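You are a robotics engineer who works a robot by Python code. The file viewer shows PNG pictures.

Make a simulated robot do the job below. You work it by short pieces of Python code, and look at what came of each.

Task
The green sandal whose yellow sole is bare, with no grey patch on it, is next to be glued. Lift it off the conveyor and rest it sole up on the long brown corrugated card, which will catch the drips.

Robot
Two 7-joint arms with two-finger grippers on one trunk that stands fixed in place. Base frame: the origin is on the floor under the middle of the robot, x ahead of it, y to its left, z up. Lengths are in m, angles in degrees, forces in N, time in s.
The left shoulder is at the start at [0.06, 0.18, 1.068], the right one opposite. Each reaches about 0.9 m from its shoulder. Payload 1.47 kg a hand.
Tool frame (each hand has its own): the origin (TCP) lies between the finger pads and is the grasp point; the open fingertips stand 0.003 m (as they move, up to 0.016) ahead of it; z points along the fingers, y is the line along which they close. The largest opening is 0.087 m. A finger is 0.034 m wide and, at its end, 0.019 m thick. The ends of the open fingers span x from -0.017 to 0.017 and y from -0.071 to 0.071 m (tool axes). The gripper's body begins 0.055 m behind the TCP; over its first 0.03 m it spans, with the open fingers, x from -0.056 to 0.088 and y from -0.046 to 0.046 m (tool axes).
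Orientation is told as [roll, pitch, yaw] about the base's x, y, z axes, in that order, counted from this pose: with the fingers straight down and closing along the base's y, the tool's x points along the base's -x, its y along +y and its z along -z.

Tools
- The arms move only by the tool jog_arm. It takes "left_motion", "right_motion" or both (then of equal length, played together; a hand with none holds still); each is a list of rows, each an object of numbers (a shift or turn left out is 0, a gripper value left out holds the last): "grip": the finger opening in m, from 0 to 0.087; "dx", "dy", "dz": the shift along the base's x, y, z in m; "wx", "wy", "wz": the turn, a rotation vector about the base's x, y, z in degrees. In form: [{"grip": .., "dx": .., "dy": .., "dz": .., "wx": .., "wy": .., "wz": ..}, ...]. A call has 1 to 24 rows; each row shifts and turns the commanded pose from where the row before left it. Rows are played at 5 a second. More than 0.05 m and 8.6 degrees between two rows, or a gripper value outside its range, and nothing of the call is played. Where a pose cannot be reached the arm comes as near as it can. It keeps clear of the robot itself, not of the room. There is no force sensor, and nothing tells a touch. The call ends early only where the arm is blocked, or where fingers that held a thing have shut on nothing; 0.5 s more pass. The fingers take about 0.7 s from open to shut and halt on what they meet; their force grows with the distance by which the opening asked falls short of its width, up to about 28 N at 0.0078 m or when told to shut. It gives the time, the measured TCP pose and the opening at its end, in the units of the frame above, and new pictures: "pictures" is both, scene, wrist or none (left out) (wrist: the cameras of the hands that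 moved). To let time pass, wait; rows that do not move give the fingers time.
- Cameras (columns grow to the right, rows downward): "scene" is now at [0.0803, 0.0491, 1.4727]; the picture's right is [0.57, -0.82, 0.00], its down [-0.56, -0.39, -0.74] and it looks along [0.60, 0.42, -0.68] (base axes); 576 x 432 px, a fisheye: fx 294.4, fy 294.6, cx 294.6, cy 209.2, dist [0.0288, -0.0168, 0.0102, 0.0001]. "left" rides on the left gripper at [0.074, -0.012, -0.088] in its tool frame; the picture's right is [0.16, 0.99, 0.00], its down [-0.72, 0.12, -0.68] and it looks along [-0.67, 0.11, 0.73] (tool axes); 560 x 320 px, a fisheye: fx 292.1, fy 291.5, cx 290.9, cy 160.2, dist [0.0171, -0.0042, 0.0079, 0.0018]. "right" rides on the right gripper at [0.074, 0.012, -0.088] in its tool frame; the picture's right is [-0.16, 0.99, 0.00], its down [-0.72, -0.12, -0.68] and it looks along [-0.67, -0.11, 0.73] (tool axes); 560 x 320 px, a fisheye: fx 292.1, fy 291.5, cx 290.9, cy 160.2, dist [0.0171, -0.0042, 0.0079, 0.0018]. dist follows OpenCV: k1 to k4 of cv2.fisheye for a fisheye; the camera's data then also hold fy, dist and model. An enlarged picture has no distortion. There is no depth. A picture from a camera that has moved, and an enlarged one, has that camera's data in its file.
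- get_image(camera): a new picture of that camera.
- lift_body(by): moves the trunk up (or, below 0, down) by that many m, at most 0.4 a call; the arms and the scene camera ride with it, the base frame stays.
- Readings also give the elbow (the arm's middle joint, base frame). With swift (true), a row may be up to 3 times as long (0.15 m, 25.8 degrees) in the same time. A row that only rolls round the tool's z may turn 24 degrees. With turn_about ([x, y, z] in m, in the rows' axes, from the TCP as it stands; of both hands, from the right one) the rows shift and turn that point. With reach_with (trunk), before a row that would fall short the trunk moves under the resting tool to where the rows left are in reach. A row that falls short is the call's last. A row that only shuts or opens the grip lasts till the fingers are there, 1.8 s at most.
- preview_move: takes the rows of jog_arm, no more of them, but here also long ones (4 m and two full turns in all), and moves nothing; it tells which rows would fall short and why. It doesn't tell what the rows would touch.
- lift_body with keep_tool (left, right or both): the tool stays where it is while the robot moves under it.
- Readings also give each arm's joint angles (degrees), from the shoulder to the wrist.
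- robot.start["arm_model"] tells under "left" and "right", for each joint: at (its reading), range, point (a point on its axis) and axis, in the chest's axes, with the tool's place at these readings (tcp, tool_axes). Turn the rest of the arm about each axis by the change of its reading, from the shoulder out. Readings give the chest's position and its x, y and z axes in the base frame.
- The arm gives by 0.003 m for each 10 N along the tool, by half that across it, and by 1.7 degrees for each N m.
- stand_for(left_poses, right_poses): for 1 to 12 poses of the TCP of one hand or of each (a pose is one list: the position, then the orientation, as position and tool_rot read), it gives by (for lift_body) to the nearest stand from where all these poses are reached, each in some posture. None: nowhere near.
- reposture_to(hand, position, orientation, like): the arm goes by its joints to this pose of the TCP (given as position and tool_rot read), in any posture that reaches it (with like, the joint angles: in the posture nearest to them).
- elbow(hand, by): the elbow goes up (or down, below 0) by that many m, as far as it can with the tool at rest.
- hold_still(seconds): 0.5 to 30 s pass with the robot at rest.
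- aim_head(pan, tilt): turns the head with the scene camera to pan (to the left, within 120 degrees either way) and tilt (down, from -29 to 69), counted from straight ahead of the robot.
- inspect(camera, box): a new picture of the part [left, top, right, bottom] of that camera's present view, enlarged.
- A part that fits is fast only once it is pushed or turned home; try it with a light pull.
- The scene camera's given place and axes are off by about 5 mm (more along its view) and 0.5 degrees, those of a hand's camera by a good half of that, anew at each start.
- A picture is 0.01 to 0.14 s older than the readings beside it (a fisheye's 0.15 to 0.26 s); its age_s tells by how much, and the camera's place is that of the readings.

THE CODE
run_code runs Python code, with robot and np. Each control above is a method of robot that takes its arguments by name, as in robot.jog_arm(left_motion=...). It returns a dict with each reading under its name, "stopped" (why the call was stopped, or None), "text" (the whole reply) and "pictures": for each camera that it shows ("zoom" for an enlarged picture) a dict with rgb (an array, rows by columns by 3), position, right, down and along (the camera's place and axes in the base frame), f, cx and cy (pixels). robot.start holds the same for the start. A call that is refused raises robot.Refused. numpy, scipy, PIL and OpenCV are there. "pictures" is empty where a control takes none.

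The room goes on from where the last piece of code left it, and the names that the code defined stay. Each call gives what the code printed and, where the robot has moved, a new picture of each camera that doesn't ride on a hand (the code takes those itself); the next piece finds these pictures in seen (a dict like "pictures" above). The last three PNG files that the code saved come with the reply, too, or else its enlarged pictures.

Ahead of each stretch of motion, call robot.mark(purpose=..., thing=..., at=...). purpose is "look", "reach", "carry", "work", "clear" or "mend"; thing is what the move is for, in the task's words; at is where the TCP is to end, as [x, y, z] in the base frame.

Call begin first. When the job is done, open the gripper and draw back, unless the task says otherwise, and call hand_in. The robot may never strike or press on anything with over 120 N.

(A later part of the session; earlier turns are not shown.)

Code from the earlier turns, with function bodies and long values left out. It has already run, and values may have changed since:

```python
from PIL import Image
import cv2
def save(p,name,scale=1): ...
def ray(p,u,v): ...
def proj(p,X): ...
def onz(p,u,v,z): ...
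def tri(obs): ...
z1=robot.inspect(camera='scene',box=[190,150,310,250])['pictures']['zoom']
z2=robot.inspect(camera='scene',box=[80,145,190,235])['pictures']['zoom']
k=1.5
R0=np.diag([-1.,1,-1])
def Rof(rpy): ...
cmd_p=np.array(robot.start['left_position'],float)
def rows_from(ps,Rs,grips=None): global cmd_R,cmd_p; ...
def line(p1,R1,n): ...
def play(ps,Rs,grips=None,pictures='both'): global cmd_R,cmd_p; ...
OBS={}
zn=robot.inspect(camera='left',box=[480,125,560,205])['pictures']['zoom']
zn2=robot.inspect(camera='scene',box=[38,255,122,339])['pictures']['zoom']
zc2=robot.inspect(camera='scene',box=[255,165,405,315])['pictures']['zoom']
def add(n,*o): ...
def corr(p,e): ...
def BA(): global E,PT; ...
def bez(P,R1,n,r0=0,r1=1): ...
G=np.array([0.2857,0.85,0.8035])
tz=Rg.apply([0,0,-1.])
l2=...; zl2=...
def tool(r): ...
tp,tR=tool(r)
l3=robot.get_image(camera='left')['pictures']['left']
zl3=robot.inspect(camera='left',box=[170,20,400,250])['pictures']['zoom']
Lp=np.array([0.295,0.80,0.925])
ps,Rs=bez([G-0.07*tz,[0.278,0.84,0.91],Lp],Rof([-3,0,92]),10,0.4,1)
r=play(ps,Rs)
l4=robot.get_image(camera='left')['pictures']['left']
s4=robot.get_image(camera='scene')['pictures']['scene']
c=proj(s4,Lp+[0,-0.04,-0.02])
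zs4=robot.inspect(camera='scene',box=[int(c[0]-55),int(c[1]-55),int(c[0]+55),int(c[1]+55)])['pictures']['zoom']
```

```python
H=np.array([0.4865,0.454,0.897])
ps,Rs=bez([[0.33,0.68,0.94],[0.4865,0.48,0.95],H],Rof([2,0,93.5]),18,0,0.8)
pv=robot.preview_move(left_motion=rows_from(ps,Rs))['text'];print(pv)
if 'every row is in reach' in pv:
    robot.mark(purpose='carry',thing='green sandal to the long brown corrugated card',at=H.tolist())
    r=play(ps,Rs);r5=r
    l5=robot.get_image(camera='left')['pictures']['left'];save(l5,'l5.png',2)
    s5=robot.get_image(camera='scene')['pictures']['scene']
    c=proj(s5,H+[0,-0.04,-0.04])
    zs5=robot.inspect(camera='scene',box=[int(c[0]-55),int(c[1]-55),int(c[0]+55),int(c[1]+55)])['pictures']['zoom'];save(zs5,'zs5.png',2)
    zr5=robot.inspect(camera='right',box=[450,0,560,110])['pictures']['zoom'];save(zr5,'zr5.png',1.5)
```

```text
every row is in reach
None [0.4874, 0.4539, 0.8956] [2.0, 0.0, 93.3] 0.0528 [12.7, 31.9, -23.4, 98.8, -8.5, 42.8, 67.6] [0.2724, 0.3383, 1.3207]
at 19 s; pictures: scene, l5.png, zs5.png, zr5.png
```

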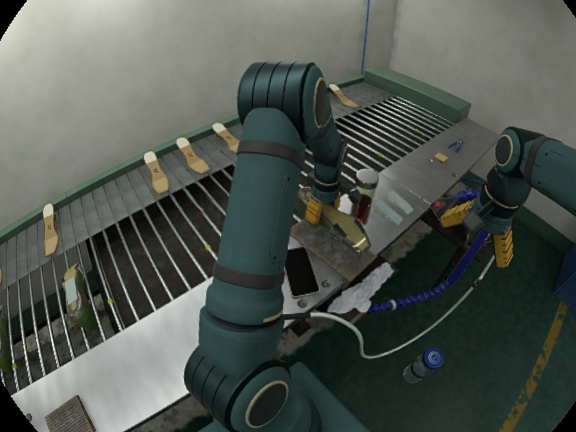

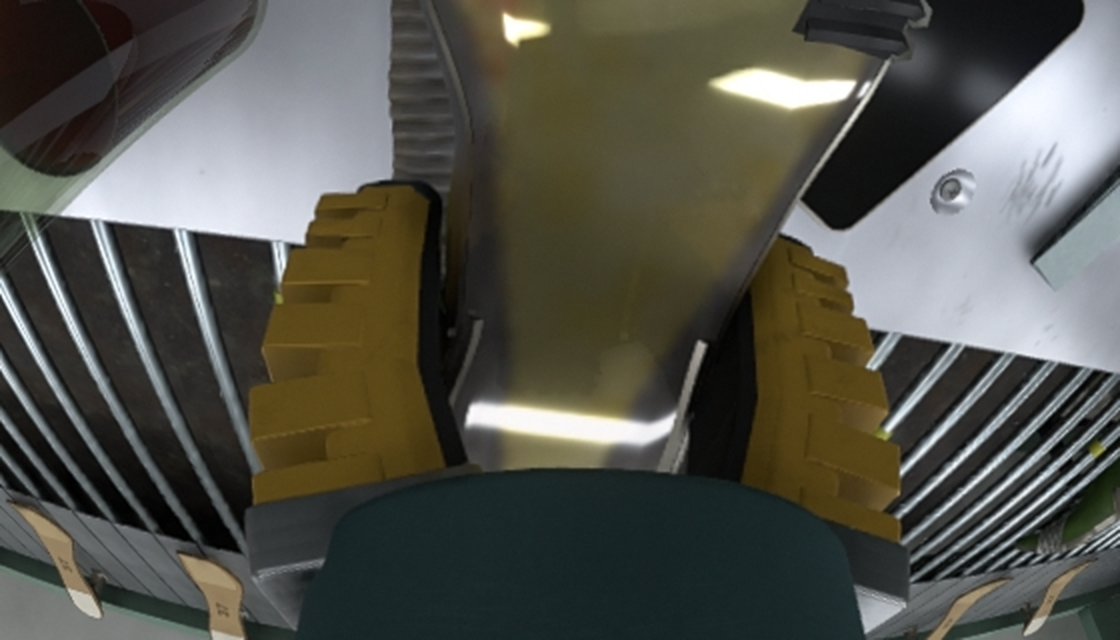

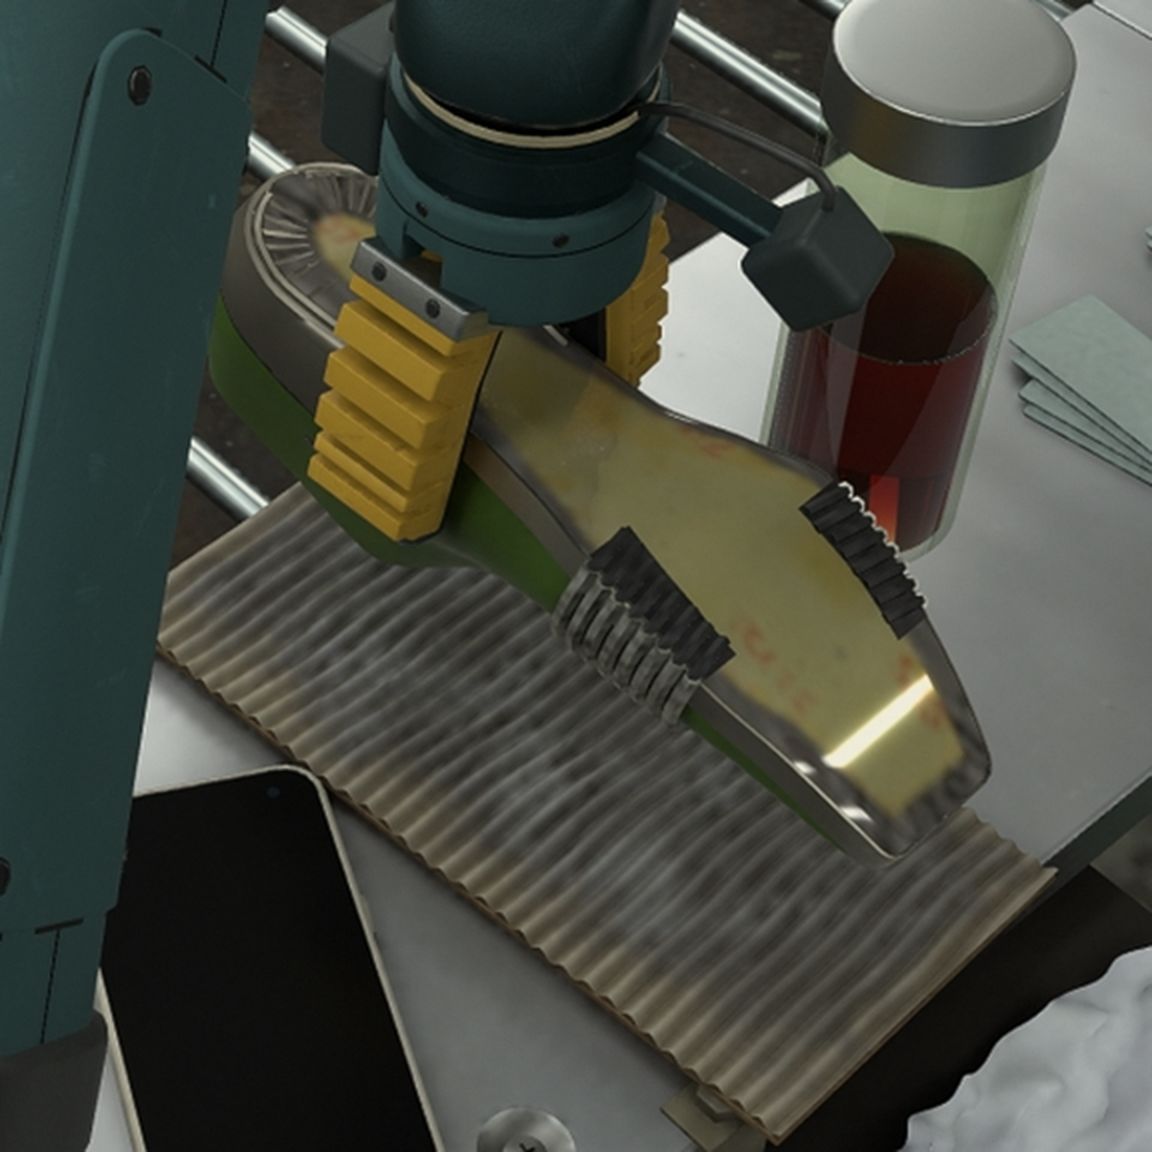

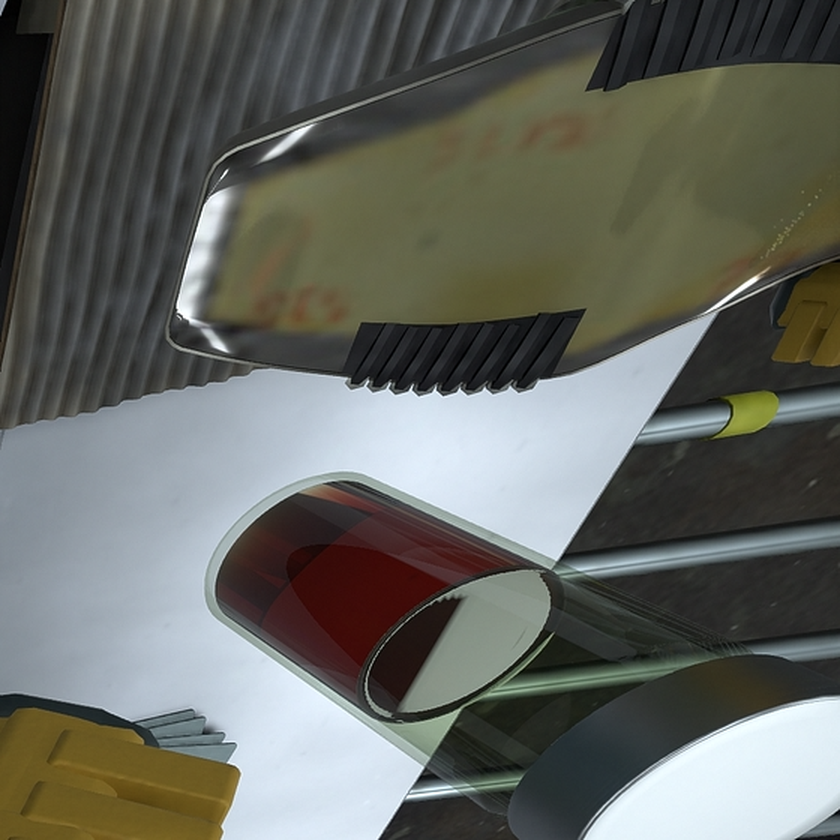

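```python
add('scA',('l',l5,952,190,2));add('tag3',('l',l5,1096,448,2));add('tag2',('r',zr5,747,413,k))
for n in ('n_cone','35'): OBS.pop(n,None)
BA()
S=corr(zs5,E['s']);Rr=corr(zr5,E['r']);L5=corr(l5,E['l'])
tp5,tR5=tool(r5)
held={'toe-x':[(S,893/2,858/2),(Rr,213/k,162/k)],'toe+x':[(S,990/2,773/2),(Rr,170/k,343/k)],
's+t':[(S,899/2,639/2),(Rr,360/k,323/k)],'s+h':[(S,800/2,509/2),(Rr,586/k,309/k)],'s-t':[(S,735/2,654/2),(Rr,586/k,91/k)],
's-h':[(S,628/2,526/2),(L5,794/2,33/2)],'c+':[(S,567/2,341/2),(L5,476/2,317/2)],'dot':[(S,841/2,654/2),(Rr,428/k,241/k)]}
HP={}
for n,o in held.items():
    X,res=tri(o);HP[n]=X
    print(n,X,res,'tool',tR5.T@(X-tp5),'before',tR.T@(PT[n]-tp) if n in PT else '')
def ontooly(p,u,v,yy):
    o=tR5.T@(p['position']-tp5);d=tR5.T@ray(p,u,v);return o+d*(yy-o[1])/d[1]
for u,v in [(208,365),(217,392),(260,437),(305,483),(345,528),(378,558),(410,567),(460,566),(500,580),(550,612),(680,725),(760,783),(830,840)]:
    print((u,v),[ontooly(S,u/2,v/2,yy)[[0,2]] for yy in (0.005,0.010,0.015,0.02)])
zs6=robot.inspect(camera='scene',box=[285,178,345,238])['pictures']['zoom'];save(zs6,'zs6.png',1.5)
zn5=robot.inspect(camera='left',box=[495,215,560,280])['pictures']['zoom'];save(zn5,'zn5.png',1.5)
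save(z2,'z2.png',2)
```

```text
{'s': array([-0.0002, -0.0006, -0.0001,  0.0049, -0.0067, -0.0025]), 'l': array([-0.0008,  0.    , -0.0008,  0.0031, -0.0001, -0.002 ]), 'r': array([-0.0016,  0.    , -0.0009,  0.0024, -0.004 , -0.0028])} 25.338498507979338
toe-x [0.2775 0.6918 0.7704] [(-2.0, 2.0), (0.4, 0.7), (-0.1, -0.4)]
toe+x [0.3193 0.6947 0.7743] [(0.3, -1.3), (-0.2, -0.6), (-0.1, 0.1)]
s+h [0.3108 0.7658 0.8168] [(-0.4, -0.2), (0.5, 0.0), (-0.6, -0.6), (-0.6, 0.4)]
s+t [0.3131 0.7277 0.7995] [(1.9, 0.9), (0.7, -0.8), (-0.4, -0.0), (1.4, 0.2)]
s-h [0.2689 0.7878 0.817 ] [(1.3, -1.5), (-1.3, 0.1), (-0.3, -0.1), (0.6, 0.5)]
s-t [0.2676 0.7466 0.8048] [(0.3, -0.5), (-0.7, 0.0), (0.6, 0.7)]
c- [0.2636 0.8419 0.8184] [(-0.6, 0.0), (0.6, 0.2), (-0.4, -0.3), (-0.0, -0.2)]
c+ [0.304  0.8453 0.822 ] [(-2.5, 0.7), (0.1, -0.5), (0.2, -0.4), (-0.4, 0.0)]
yellowtag [0.203  0.6555 0.7599] [(-0.4, 0.9), (-0.4, 1.1), (2.1, 0.6)]
red [0.2834 0.9119 0.8277] [(0.5, -2.0), (0.0, -0.7), (-0.4, -0.2)]
card-+ [0.4147 0.531  0.7946] [(-0.9, -0.5), (-0.4, 0.1), (-0.2, 0.2), (1.3, 0.3)]
card++ [0.5439 0.5424 0.785 ] [(-0.8, 0.1), (0.1, -0.1), (-1.0, 0.6), (0.1, 0.3), (-1.1, 1.8)]
card+- [0.5612 0.2906 0.7892] [(0.2, -0.0), (0.2, -1.1), (0.3, 0.1), (-0.1, -0.2), (1.0, 1.4)]
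card-- [0.4354 0.2818 0.7921] [(0.5, -0.9), (0.6, -0.0), (0.2, -0.7), (-1.0, 1.4)]
scA [0.3022 0.4521 0.778 ] [(0.4, -0.4), (-0.5, 0.2), (0.0, 0.1)]
scB [0.388  0.3251 0.7819] [(-0.1, -0.5), (-0.2, 0.0), (-0.0, -0.0), (0.4, 0.4)]
scC [0.298  0.3189 0.788 ] [(0.0, 0.1), (0.0, -0.1)]
tag2 [0.6086 0.5944 0.7648] [(1.0, -0.3), (0.7, 0.7), (-0.5, -0.4), (-0.1, -0.6), (0.2, -0.2)]
tag3 [-0.1476  0.6684  0.7576] [(-0.5, 0.6), (-0.0, -0.6), (0.0, -0.0)]
patch0 [-0.2572  0.776   0.818 ] [(0.1, -0.3), (0.1, 0.2)]
patch1 [-0.2172  0.7688  0.8261] [(-0.0, 0.1), (-0.0, -0.1)]
patch2 [-0.2161  0.6625  0.8445] [(-0.1, 0.4), (-0.1, -0.2)]
patch3 [-0.2564  0.6735  0.8312] [(0.1, -0.4), (0.1, 0.2)]
n_strap [-0.2153  0.8029  0.8179] [(-0.6, -0.4), (0.2, -0.2), (0.0, -0.1)]
n_rivet [-0.2086  0.66    0.7847] [(0.1, -0.4), (0.1, 0.3)]
n_seam [-0.2381  0.608   0.8323] [(0.0, -0.1), (0.0, 0.1)]
jartop [0.6241 0.4222 0.9674] [(0.1, 0.3), (-0.7, 1.9), (0.1, -0.0)]
toe-x [0.4751 0.293  0.8679] [array([-0. ,  0.4]), array([0.5, 0.3])] tool [0.16   0.0206 0.0284] before [0.159  0.0186 0.0319]
toe+x [0.5165 0.2964 0.8665] [array([-0.5, -1.9]), array([-2.3, -0.9])] tool [ 0.1589 -0.021   0.0284] before [ 0.1577 -0.0235  0.033 ]
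s+t [0.5124 0.3284 0.892 ] [array([-0.2, -0.1]), array([-0.2,  0.1])] tool [ 0.1267 -0.0178  0.003 ] before [ 0.1244 -0.0215  0.0074]
s+h [0.5117 0.3651 0.9113] [array([-0.1, -0.7]), array([-1. , -0.4])] tool [ 0.09   -0.0186 -0.0163] before [ 0.0863 -0.0227 -0.0099]
s-t [0.4687 0.3465 0.9033] [array([-0.2, -0.7]), array([-1.1, -0.3])] tool [ 0.1062  0.0251 -0.0068] before [ 0.1038  0.0223 -0.0032]
s-h [0.472  0.389  0.9127] [array([-1.4, -0.9]), array([-0.3, -3.1])] tool [ 0.0639  0.0197 -0.0164] before [ 0.0628  0.018  -0.015 ]
c+ [0.5062 0.4451 0.9155] [array([-0.2, -0.7]), array([ 0.3, -1. ])] tool [ 0.0098 -0.0175 -0.0206] before [ 0.0065 -0.0195 -0.0155]
dot [0.4949 0.3332 0.8955] [array([-0.2, -0.7]), array([-1. , -0.3])] tool [ 0.1209 -0.0005  0.0001] before 
(208, 365) [array([-0.1053,  0.0554]), array([-0.1002,  0.0487]), array([-0.0951,  0.042 ]), array([-0.09  ,  0.0354])]
(217, 392) [array([-0.101 ,  0.0637]), array([-0.0959,  0.0569]), array([-0.0909,  0.0501]), array([-0.0858,  0.0434])]
(260, 437) [array([-0.0817,  0.0688]), array([-0.0769,  0.062 ]), array([-0.072 ,  0.0552]), array([-0.0672,  0.0483])]
(305, 483) [array([-0.0619,  0.0737]), array([-0.0573,  0.0668]), array([-0.0526,  0.0599]), array([-0.048,  0.053])]
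(345, 528) [array([-0.0444,  0.0796]), array([-0.0399,  0.0726]), array([-0.0355,  0.0657]), array([-0.031 ,  0.0588])]
(378, 558) [array([-0.0303,  0.0815]), array([-0.026 ,  0.0746]), array([-0.0218,  0.0676]), array([-0.0175,  0.0607])]
(410, 567) [array([-0.0177,  0.0753]), array([-0.0136,  0.0685]), array([-0.0094,  0.0616]), array([-0.0052,  0.0547])]
(460, 566) [array([0.0008, 0.0602]), array([0.0047, 0.0534]), array([0.0087, 0.0467]), array([0.0126, 0.04  ])]
(500, 580) [array([0.0156, 0.0541]), array([0.0194, 0.0474]), array([0.0232, 0.0408]), array([0.027 , 0.0341])]
(550, 612) [array([0.0344, 0.0521]), array([0.038 , 0.0454]), array([0.0415, 0.0388]), array([0.0451, 0.0322])]
(680, 725) [array([0.0828, 0.0579]), array([0.0858, 0.0512]), array([0.0889, 0.0445]), array([0.0919, 0.0378])]
(760, 783) [array([0.1105, 0.0572]), array([0.1133, 0.0505]), array([0.116 , 0.0438]), array([0.1188, 0.0371])]
(830, 840) [array([0.1344, 0.0588]), array([0.1369, 0.0521]), array([0.1394, 0.0453]), array([0.1419, 0.0386])]
at 19 s; pictures: zs6.png, zn5.png, z2.png
```

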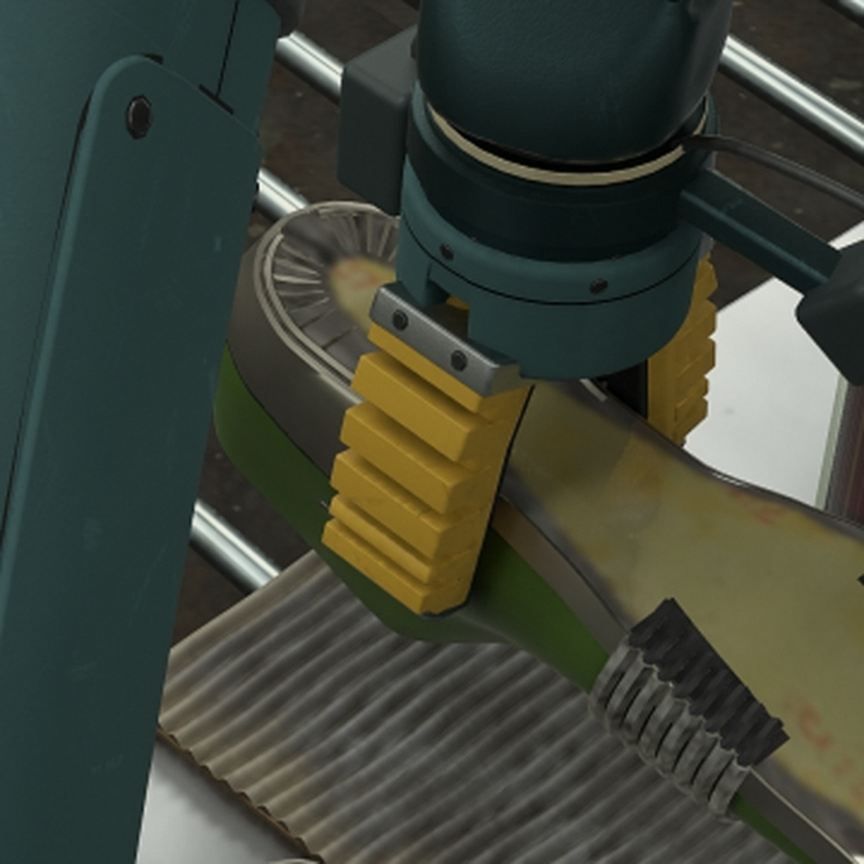

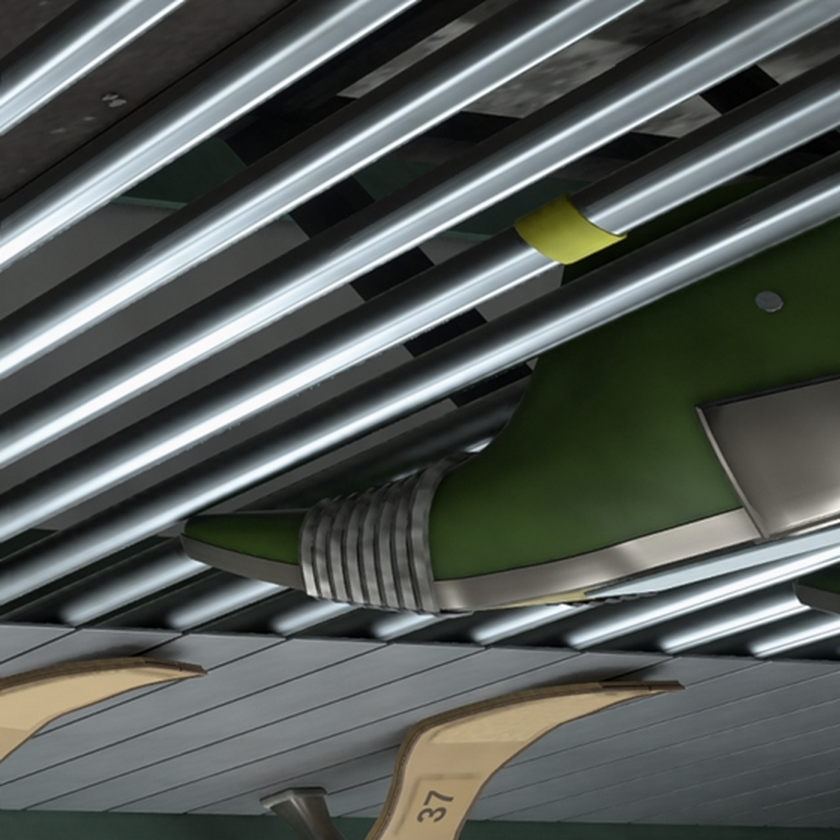

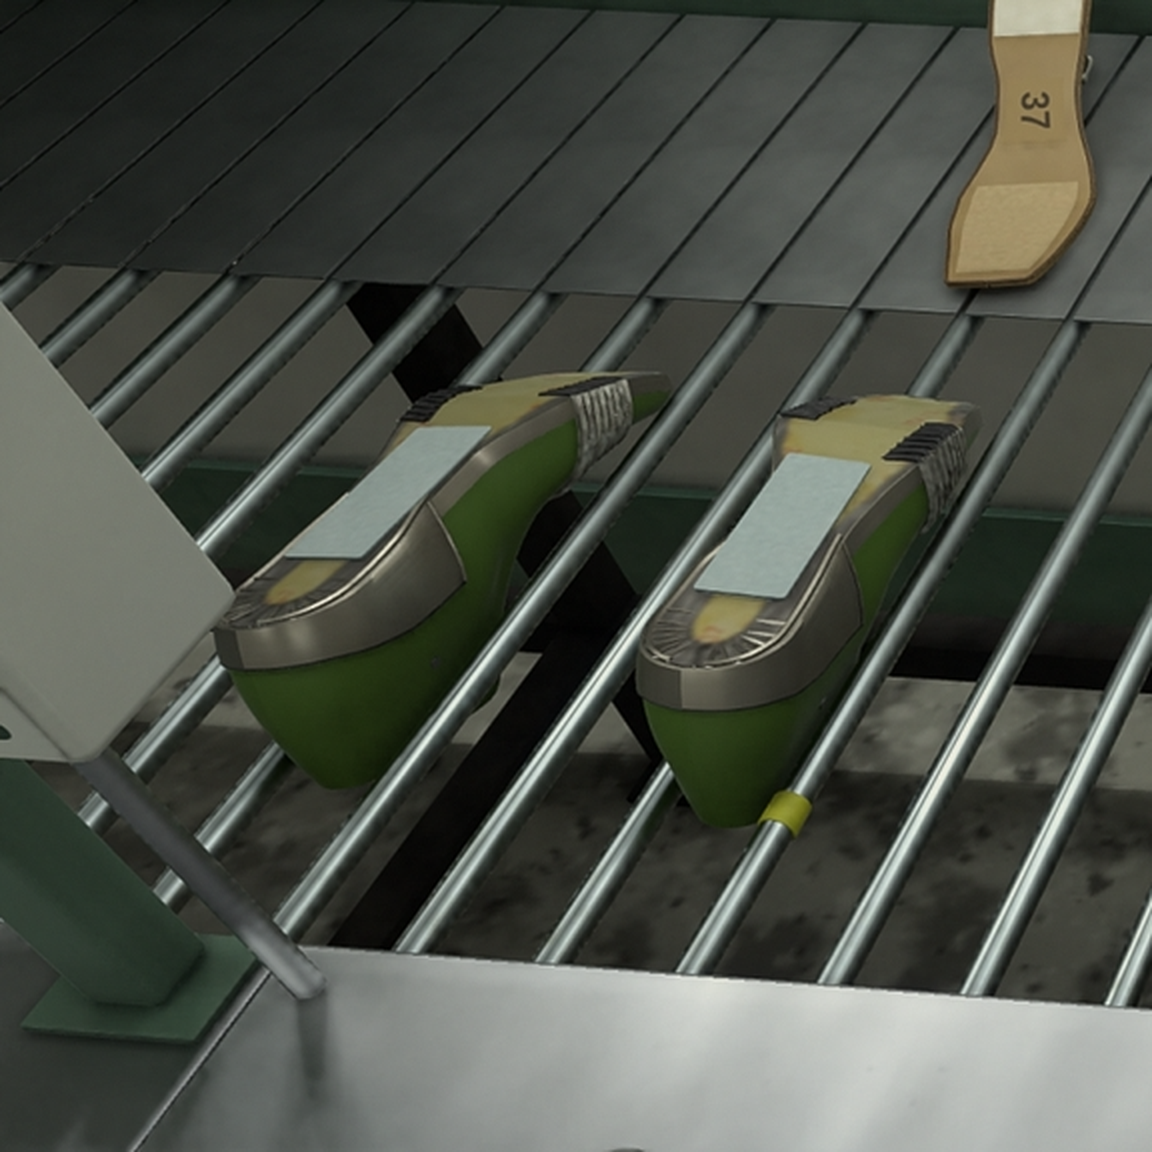

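```python
N=corr(zn5,E['l']);N1=corr(zn,E['l']);Z1=corr(z1,E['s']);ZN2=corr(zn2,E['s'])
for n,o in {'rivet':[(N,768/k,302/k),(Z1,414/k,535/k),(ZN2,586/k,445/k)],
 'counter_low':[(N,697/k,407/k),(ZN2,565/k,375/k)],
 'counter_top':[(N,762/k,539/k),(ZN2,492/k,329/k),(Z1,410/k,373/k)],
 'patch1':[(N,590/k,592/k),(ZN2,479/k,254/k),(Z1,433/k,301/k)],
 'strap_h':[(N,437/k,611/k),(ZN2,520/k,195/k),(N1,712/k,521/k)],
 'strap_t':[(N,307/k,595/k),(N1,535/k,557/k)],
 'toe':[(N,186/k,553/k),(N1,378/k,571/k)]}.items():
    print(n,*tri(o))
def onx(p,u,v,x):
    d=ray(p,u,v);o=np.array(p['position']);return o+d*(x-o[0])/d[0]
for n,(u,v) in {'conefront':(563,268),'cone2':(740,180),'cone1':(640,226),'toetop':(188,519),'toetop2':(205,513),'toetop3':(300,509),'toesole':(186,553),'strapback':(478,452)}.items():
    print(n,[onx(N,u/k,v/k,x)[1:] for x in (-0.21,-0.22,-0.23)])
for n,(p,u,v) in {'back':(Z1,336,659),'bl':(Z1,312,645),'br':(Z1,378,645),'back2':(ZN2,560,599)}.items():
    print(n,[onz(p,u/k,v/k,z) for z in (0.735,0.745,0.755)])
def rect(p,fn,a0,a1,b0,b1,res=0.00025):
    A,B=np.meshgrid(np.arange(a0,a1,res),np.arange(b1,b0,-res))
    X=fn(A,B)-p['position']
    c=[X@p[n] for n in ('right','down','along')]
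    u=p['cx']+p['f']*c[0]/c[2];v=p['cy']+p.get('fy',p['f'])*c[1]/c[2]
    im=cv2.remap(p['rgb'],u.astype('f'),v.astype('f'),cv2.INTER_CUBIC)
    im=(255*(im/255.)**0.6).astype('uint8')
    for a in np.arange(np.ceil(a0*50)/50,a1,0.02):
        x=int((a-a0)/res);cv2.line(im,(x,0),(x,im.shape[0]),(255,80,80),1);cv2.putText(im,'%.2f'%a,(x+2,12),0,0.45,(255,255,0))
    for b in np.arange(np.ceil(b0*50)/50,b1,0.02):
        y=int((b1-b)/res);cv2.line(im,(0,y),(im.shape[1],y),(255,80,80),1);cv2.putText(im,'%.2f'%b,(2,y-2),0,0.45,(255,255,0))
    return im
Image.fromarray(rect(N,lambda A,B:np.stack([A*0-0.218,A,B],-1),0.6,0.9,0.70,0.86)).save('prof.png')
Image.fromarray(rect(S,lambda A,B:np.stack([A,A*0+0.013,-B],-1)@tR5.T+tp5,-0.12,0.18,-0.10,0.06)).save('prof2.png')
```

```text
rivet [-0.2125  0.6703  0.7735] [array([ 1.2, -2.2]), array([-0.4, -1.3]), array([ 0.7, -0.8])]
counter_low [-0.2084  0.7035  0.7908] [array([ 1.2, -2.8]), array([-0.6, -1.8])]
counter_top [-0.2188  0.7223  0.8231] [array([ 0.6, -1.1]), array([-0.4, -1.8]), array([-0.3,  1.1])]
patch1 [-0.2187  0.7727  0.822 ] [array([-0.2,  1.8]), array([0.5, 0.3]), array([-0.4,  0.6])]
strap_h [-0.1999  0.8041  0.8179] [array([2.6, 1.5]), array([0.2, 0.4]), array([-3.5, -0.2])]
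strap_t [-0.1983  0.837   0.8014] [array([2.3, 1. ]), array([-3. , -0.5])]
toe [-0.2102  0.8752  0.7724] [array([1.1, 0.8]), array([-1.3, -0.6])]
conefront [array([0.7045, 0.7447]), array([0.709 , 0.7414]), array([0.7136, 0.738 ])]
cone2 [array([0.6505, 0.7449]), array([0.6543, 0.7416]), array([0.6581, 0.7382])]
cone1 [array([0.6793, 0.744 ]), array([0.6835, 0.7406]), array([0.6877, 0.7372])]
toetop [array([0.8662, 0.7626]), array([0.8731, 0.7595]), array([0.8799, 0.7563])]
toetop2 [array([0.859 , 0.7632]), array([0.8657, 0.76  ]), array([0.8724, 0.7569])]
toetop3 [array([0.8274, 0.774 ]), array([0.8337, 0.771 ]), array([0.84  , 0.7681])]
toesole [array([0.8753, 0.772 ]), array([0.8822, 0.7689]), array([0.8892, 0.7659])]
strapback [array([0.7649, 0.7797]), array([0.7703, 0.7768]), array([0.7757, 0.7739])]
back [array([-0.2437,  0.6247,  0.735 ]), array([-0.2403,  0.6173,  0.745 ]), array([-0.2369,  0.6098,  0.755 ])]
bl [array([-0.2565,  0.6316,  0.735 ]), array([-0.253 ,  0.6241,  0.745 ]), array([-0.2494,  0.6166,  0.755 ])]
br [array([-0.2264,  0.6344,  0.735 ]), array([-0.2233,  0.6269,  0.745 ]), array([-0.2201,  0.6193,  0.755 ])]
back2 [array([-0.2504,  0.6262,  0.735 ]), array([-0.2461,  0.6185,  0.745 ]), array([-0.2419,  0.6109,  0.755 ])]
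at 19 s; pictures: prof.png, prof2.png
```

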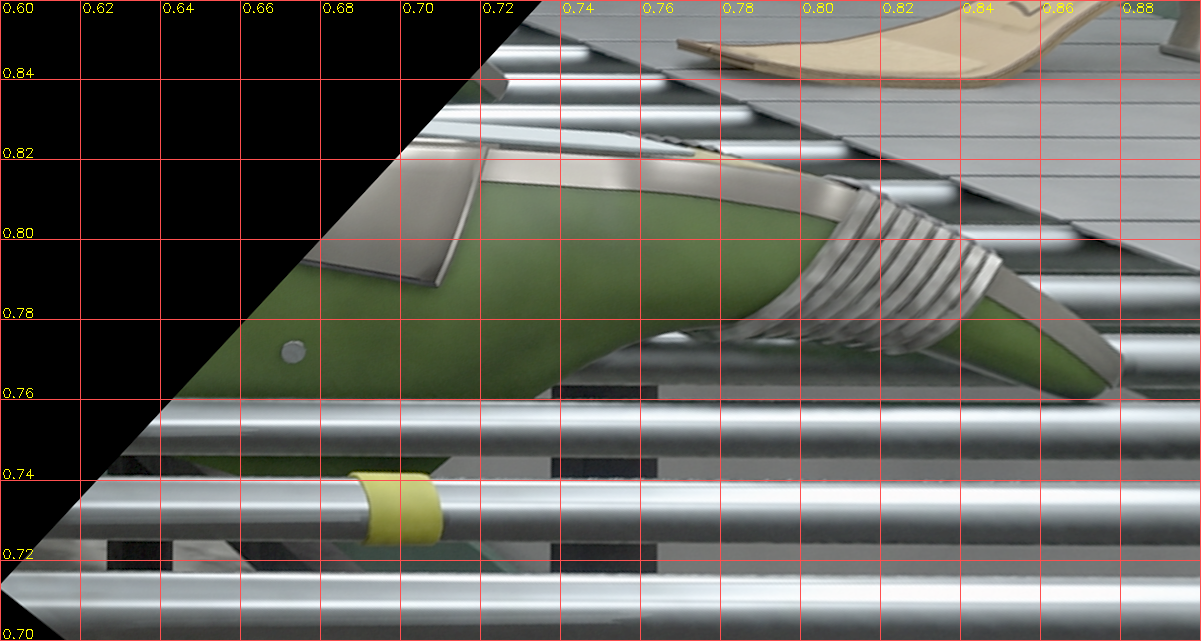

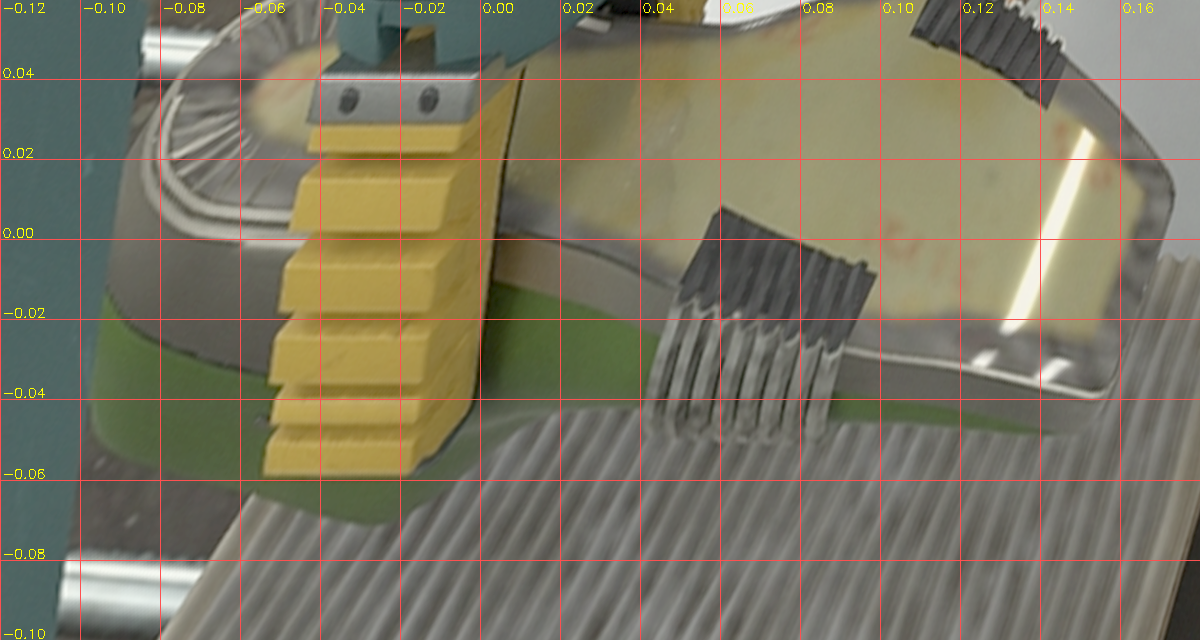

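```python
Pp=np.array([0.4872,0.447,0.8515]);Rp=Rof([2,-9.6,94])
ps,Rs=bez([[0.487,0.447,0.88],Pp],Rp,10,0,0.7)
pv=robot.preview_move(left_motion=rows_from(ps,Rs))['text'];print(pv)
zl5=robot.inspect(camera='left',box=[200,0,480,240])['pictures']['zoom']
if 'every row is in reach' in pv:
    robot.mark(purpose='carry',thing='green sandal onto the long brown corrugated card',at=Pp.tolist())
    r=play(ps,Rs);r6=r
    zl6=robot.inspect(camera='left',box=[200,0,480,240])['pictures']['zoom']
    Image.fromarray(np.hstack([zl5['rgb'],zl6['rgb']])).save('cmp.png')
    zs7=robot.inspect(camera='scene',box=[275,180,385,290])['pictures']['zoom'];save(zs7,'zs7.png',2)
    zr7=robot.inspect(camera='right',box=[430,0,540,110])['pictures']['zoom'];save(zr7,'zr7.png',1.5)
```

```text
every row is in reach
None [0.4868, 0.4463, 0.8546] [1.9, -9.3, 93.6] 0.0522 [4.9, 38.1, -30.9, 102.7, -15.7, 32.3, 78.6] [0.308, 0.309, 1.3036]
at 21 s; pictures: scene, cmp.png, zs7.png, zr7.png
```

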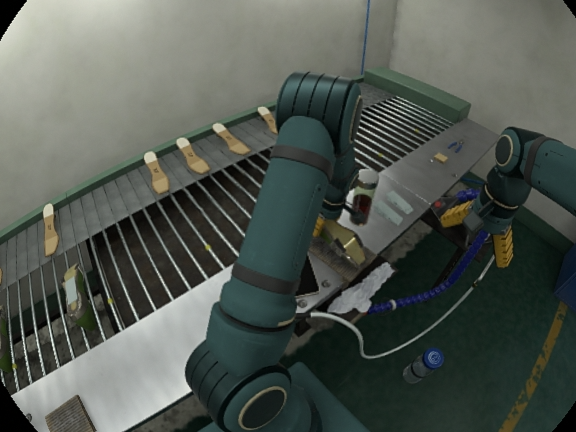

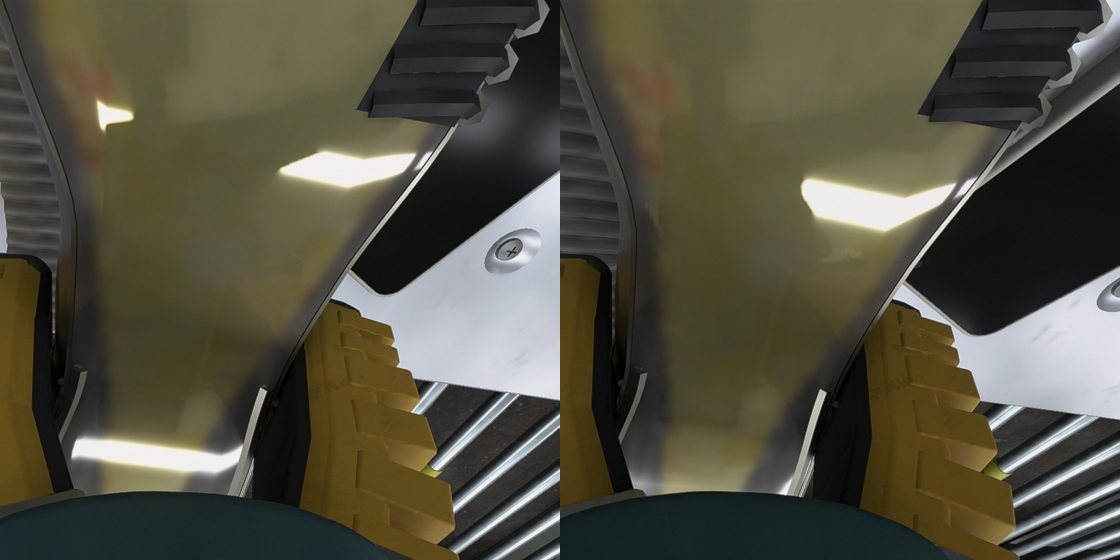

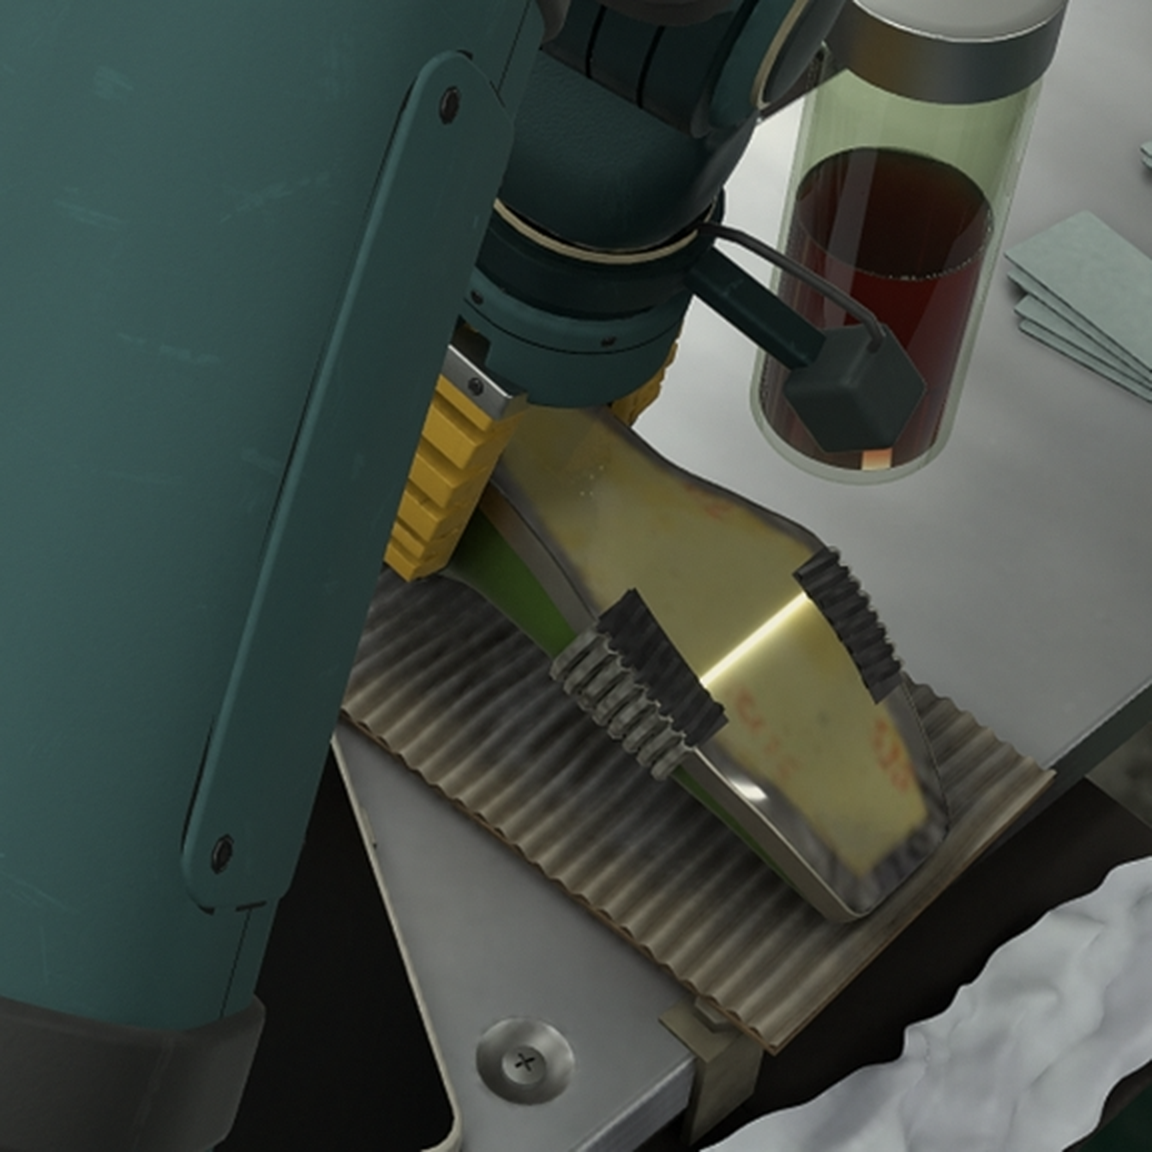

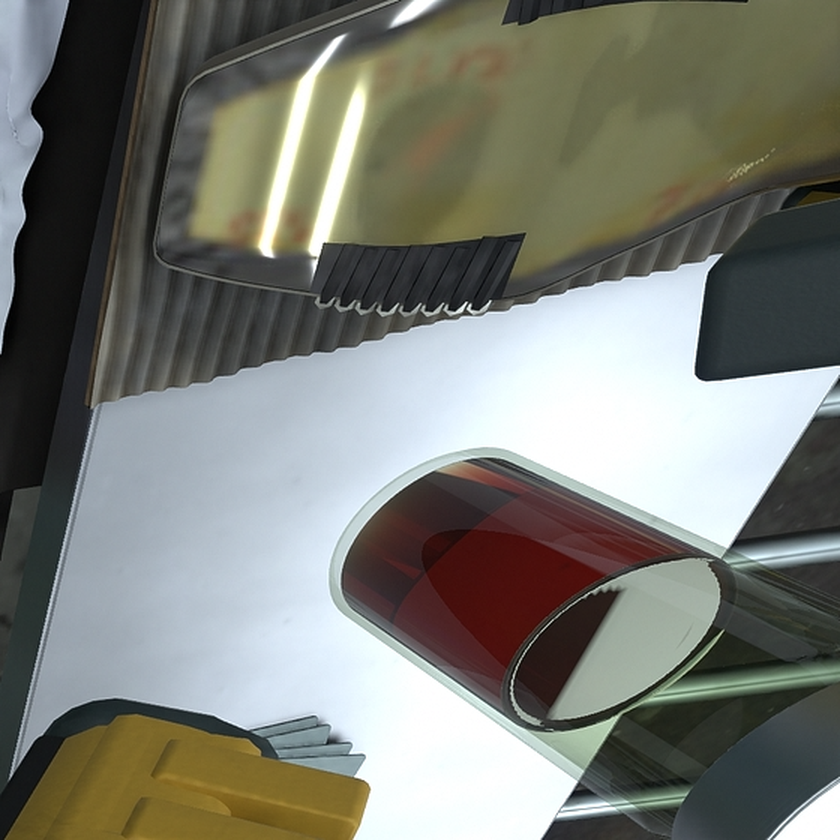

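```python
S7=corr(zs7,E['s']);R7=corr(zr7,E['r'])
for n,o in {'toe-x':[(S7,860/2,915/2),(R7,187/k,87/k)],'toe+x':[(S7,948/2,838/2),(R7,157/k,258/k)],'s+t':[(S7,876/2,704/2),(R7,323/k,243/k)],'s-t':[(S7,728/2,720/2),(R7,502/k,24/k)]}.items(): print(n,*tri(o))
robot.mark(purpose='clear',thing='green sandal on the card',at=Pp.tolist())
r=robot.jog_arm(left_motion=[dict(grip=0.048,dz=0.001),dict(grip=0.053,dz=0.001),dict(grip=0.058),dict(grip=0.064),dict(grip=0.072),dict(grip=0.082)])
cmd_p=cmd_p+[0,0,0.002]
print(r['stopped'],r['left_position'],r['left_tool_rot'],r['left_finger_gap'])
l8=robot.get_image(camera='left')['pictures']['left'];save(l8,'l8.png',2)
zs8=robot.inspect(camera='scene',box=[275,180,385,290])['pictures']['zoom'];save(zs8,'zs8.png',2)
zr8=robot.inspect(camera='right',box=[430,0,540,110])['pictures']['zoom'];save(zr8,'zr8.png',1.5)
```

```text
toe-x [0.477  0.2913 0.8036] [array([0. , 0.7]), array([0.8, 0.5])]
toe+x [0.5181 0.2954 0.7988] [array([-0.9, -1.9]), array([-2.4, -0.5])]
s+t [0.5142 0.324  0.8308] [array([-0.1,  0.7]), array([0.8, 0.7])]
s-t [0.4705 0.3399 0.8447] [array([-0.1,  0.6]), array([0.7, 0.7])]
None [0.4868, 0.4464, 0.8537] [2.0, -9.5, 93.8] 0.0828
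at 23 s; pictures: scene, l8.png, zs8.png, zr8.png
```

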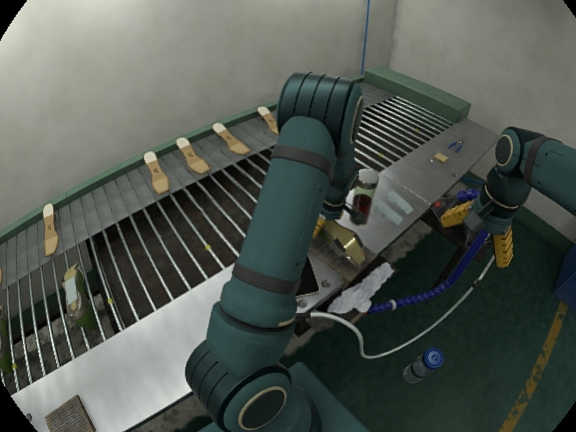

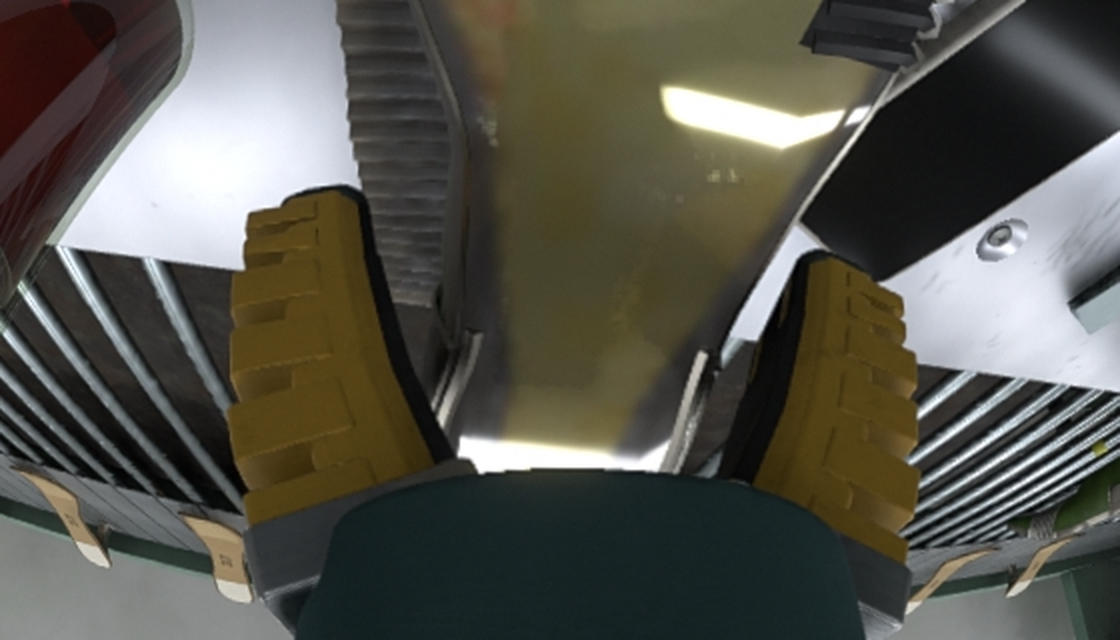

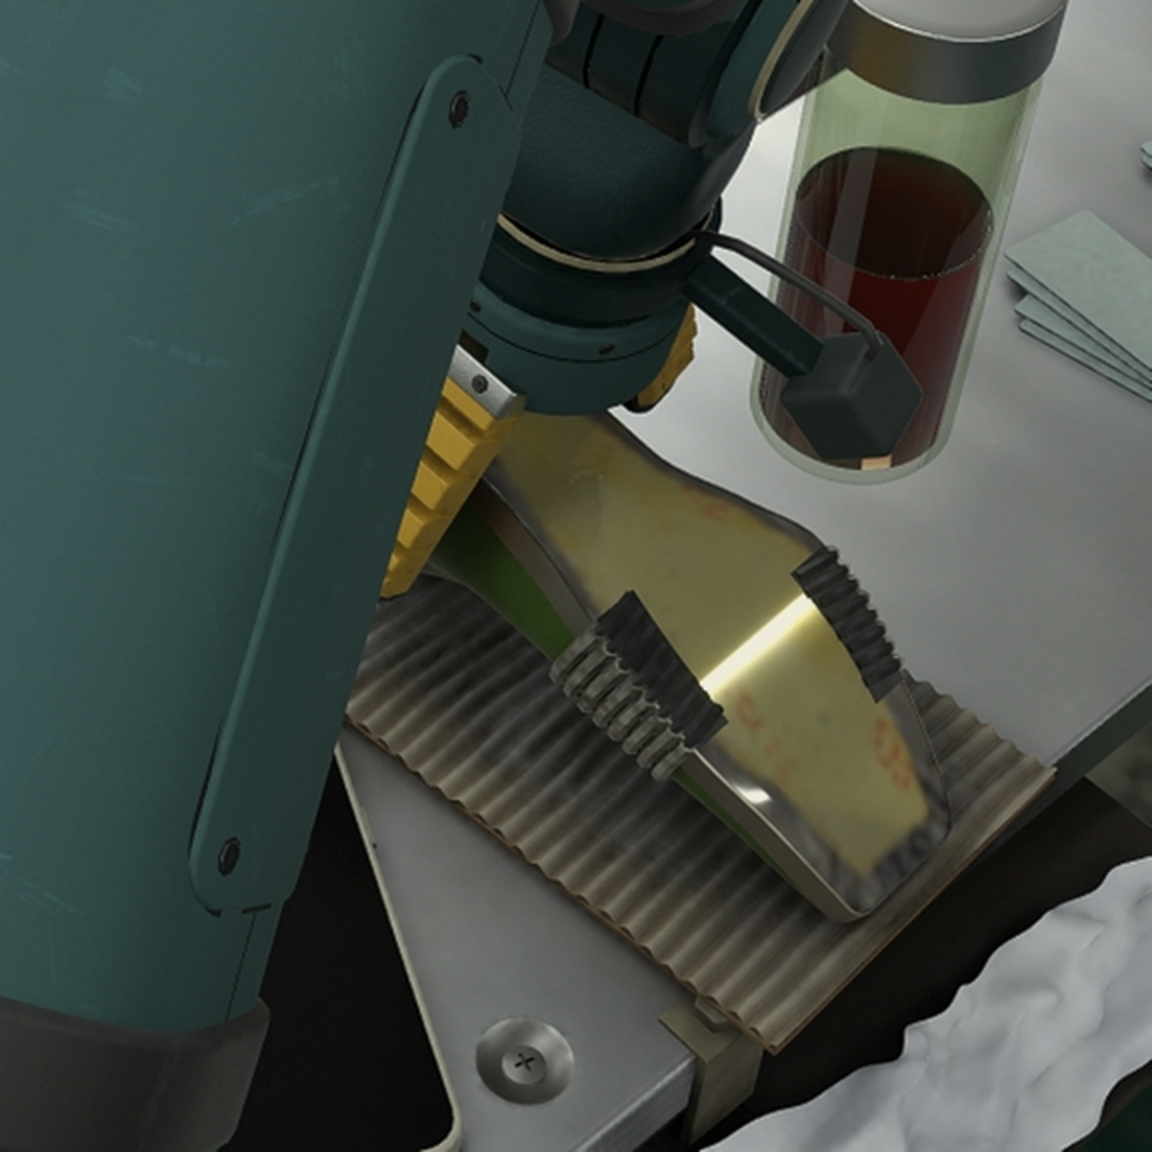

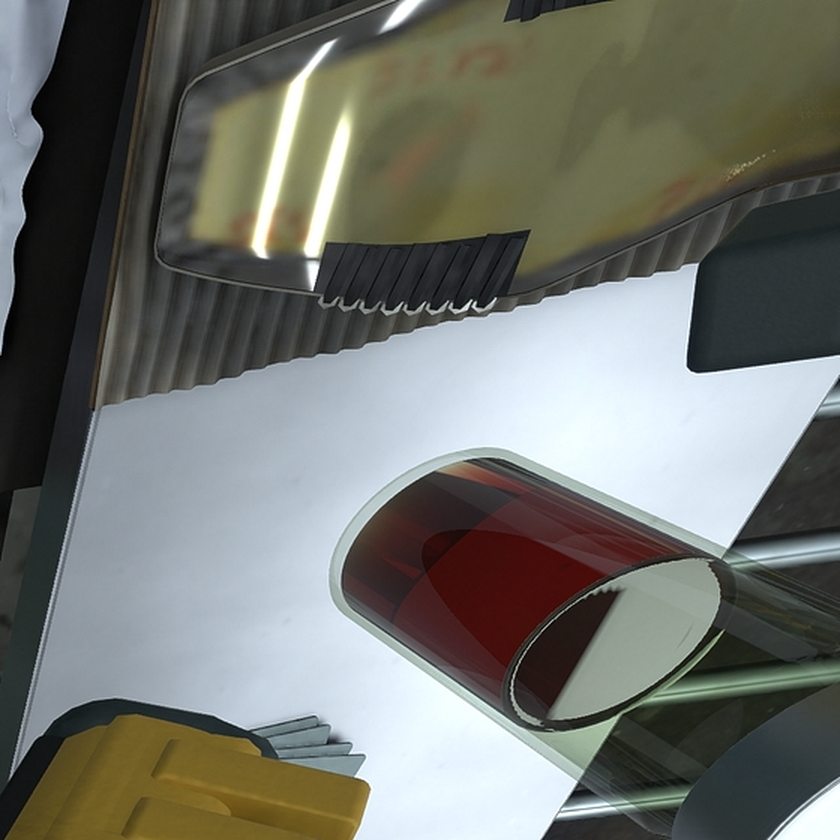

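```python
Q=np.array([0.40,0.47,1.05])
ps,Rs=bez([cmd_p+[0.003,0,0.10],cmd_p+[0.0,0,0.17],Q],Rof([0,0,94]),12,0.4,1)
pv=robot.preview_move(left_motion=rows_from(ps,Rs))['text'];print(pv)
if 'every row is in reach' in pv:
    robot.mark(purpose='clear',thing='green sandal on the card',at=Q.tolist())
    r=play(ps,Rs,[0.087]+[None]*11)
    zs9=robot.inspect(camera='scene',box=[275,180,385,290])['pictures']['zoom'];save(zs9,'zs9.png',2)
    zc9=robot.inspect(camera='scene',box=[255,165,405,315])['pictures']['zoom']
    Image.fromarray(np.hstack([zc2['rgb'],zc9['rgb']])).save('cmp.png')
```

```text
every row is in reach
None [0.3988, 0.4702, 1.0503] [-0.1, 0.1, 93.7] 0.0867 [-0.1, 7.2, -35.2, 106.6, -14.6, 56.7, 66.2] [0.1359, 0.3217, 1.3964]
at 26 s; pictures: scene, zs9.png, cmp.png
```

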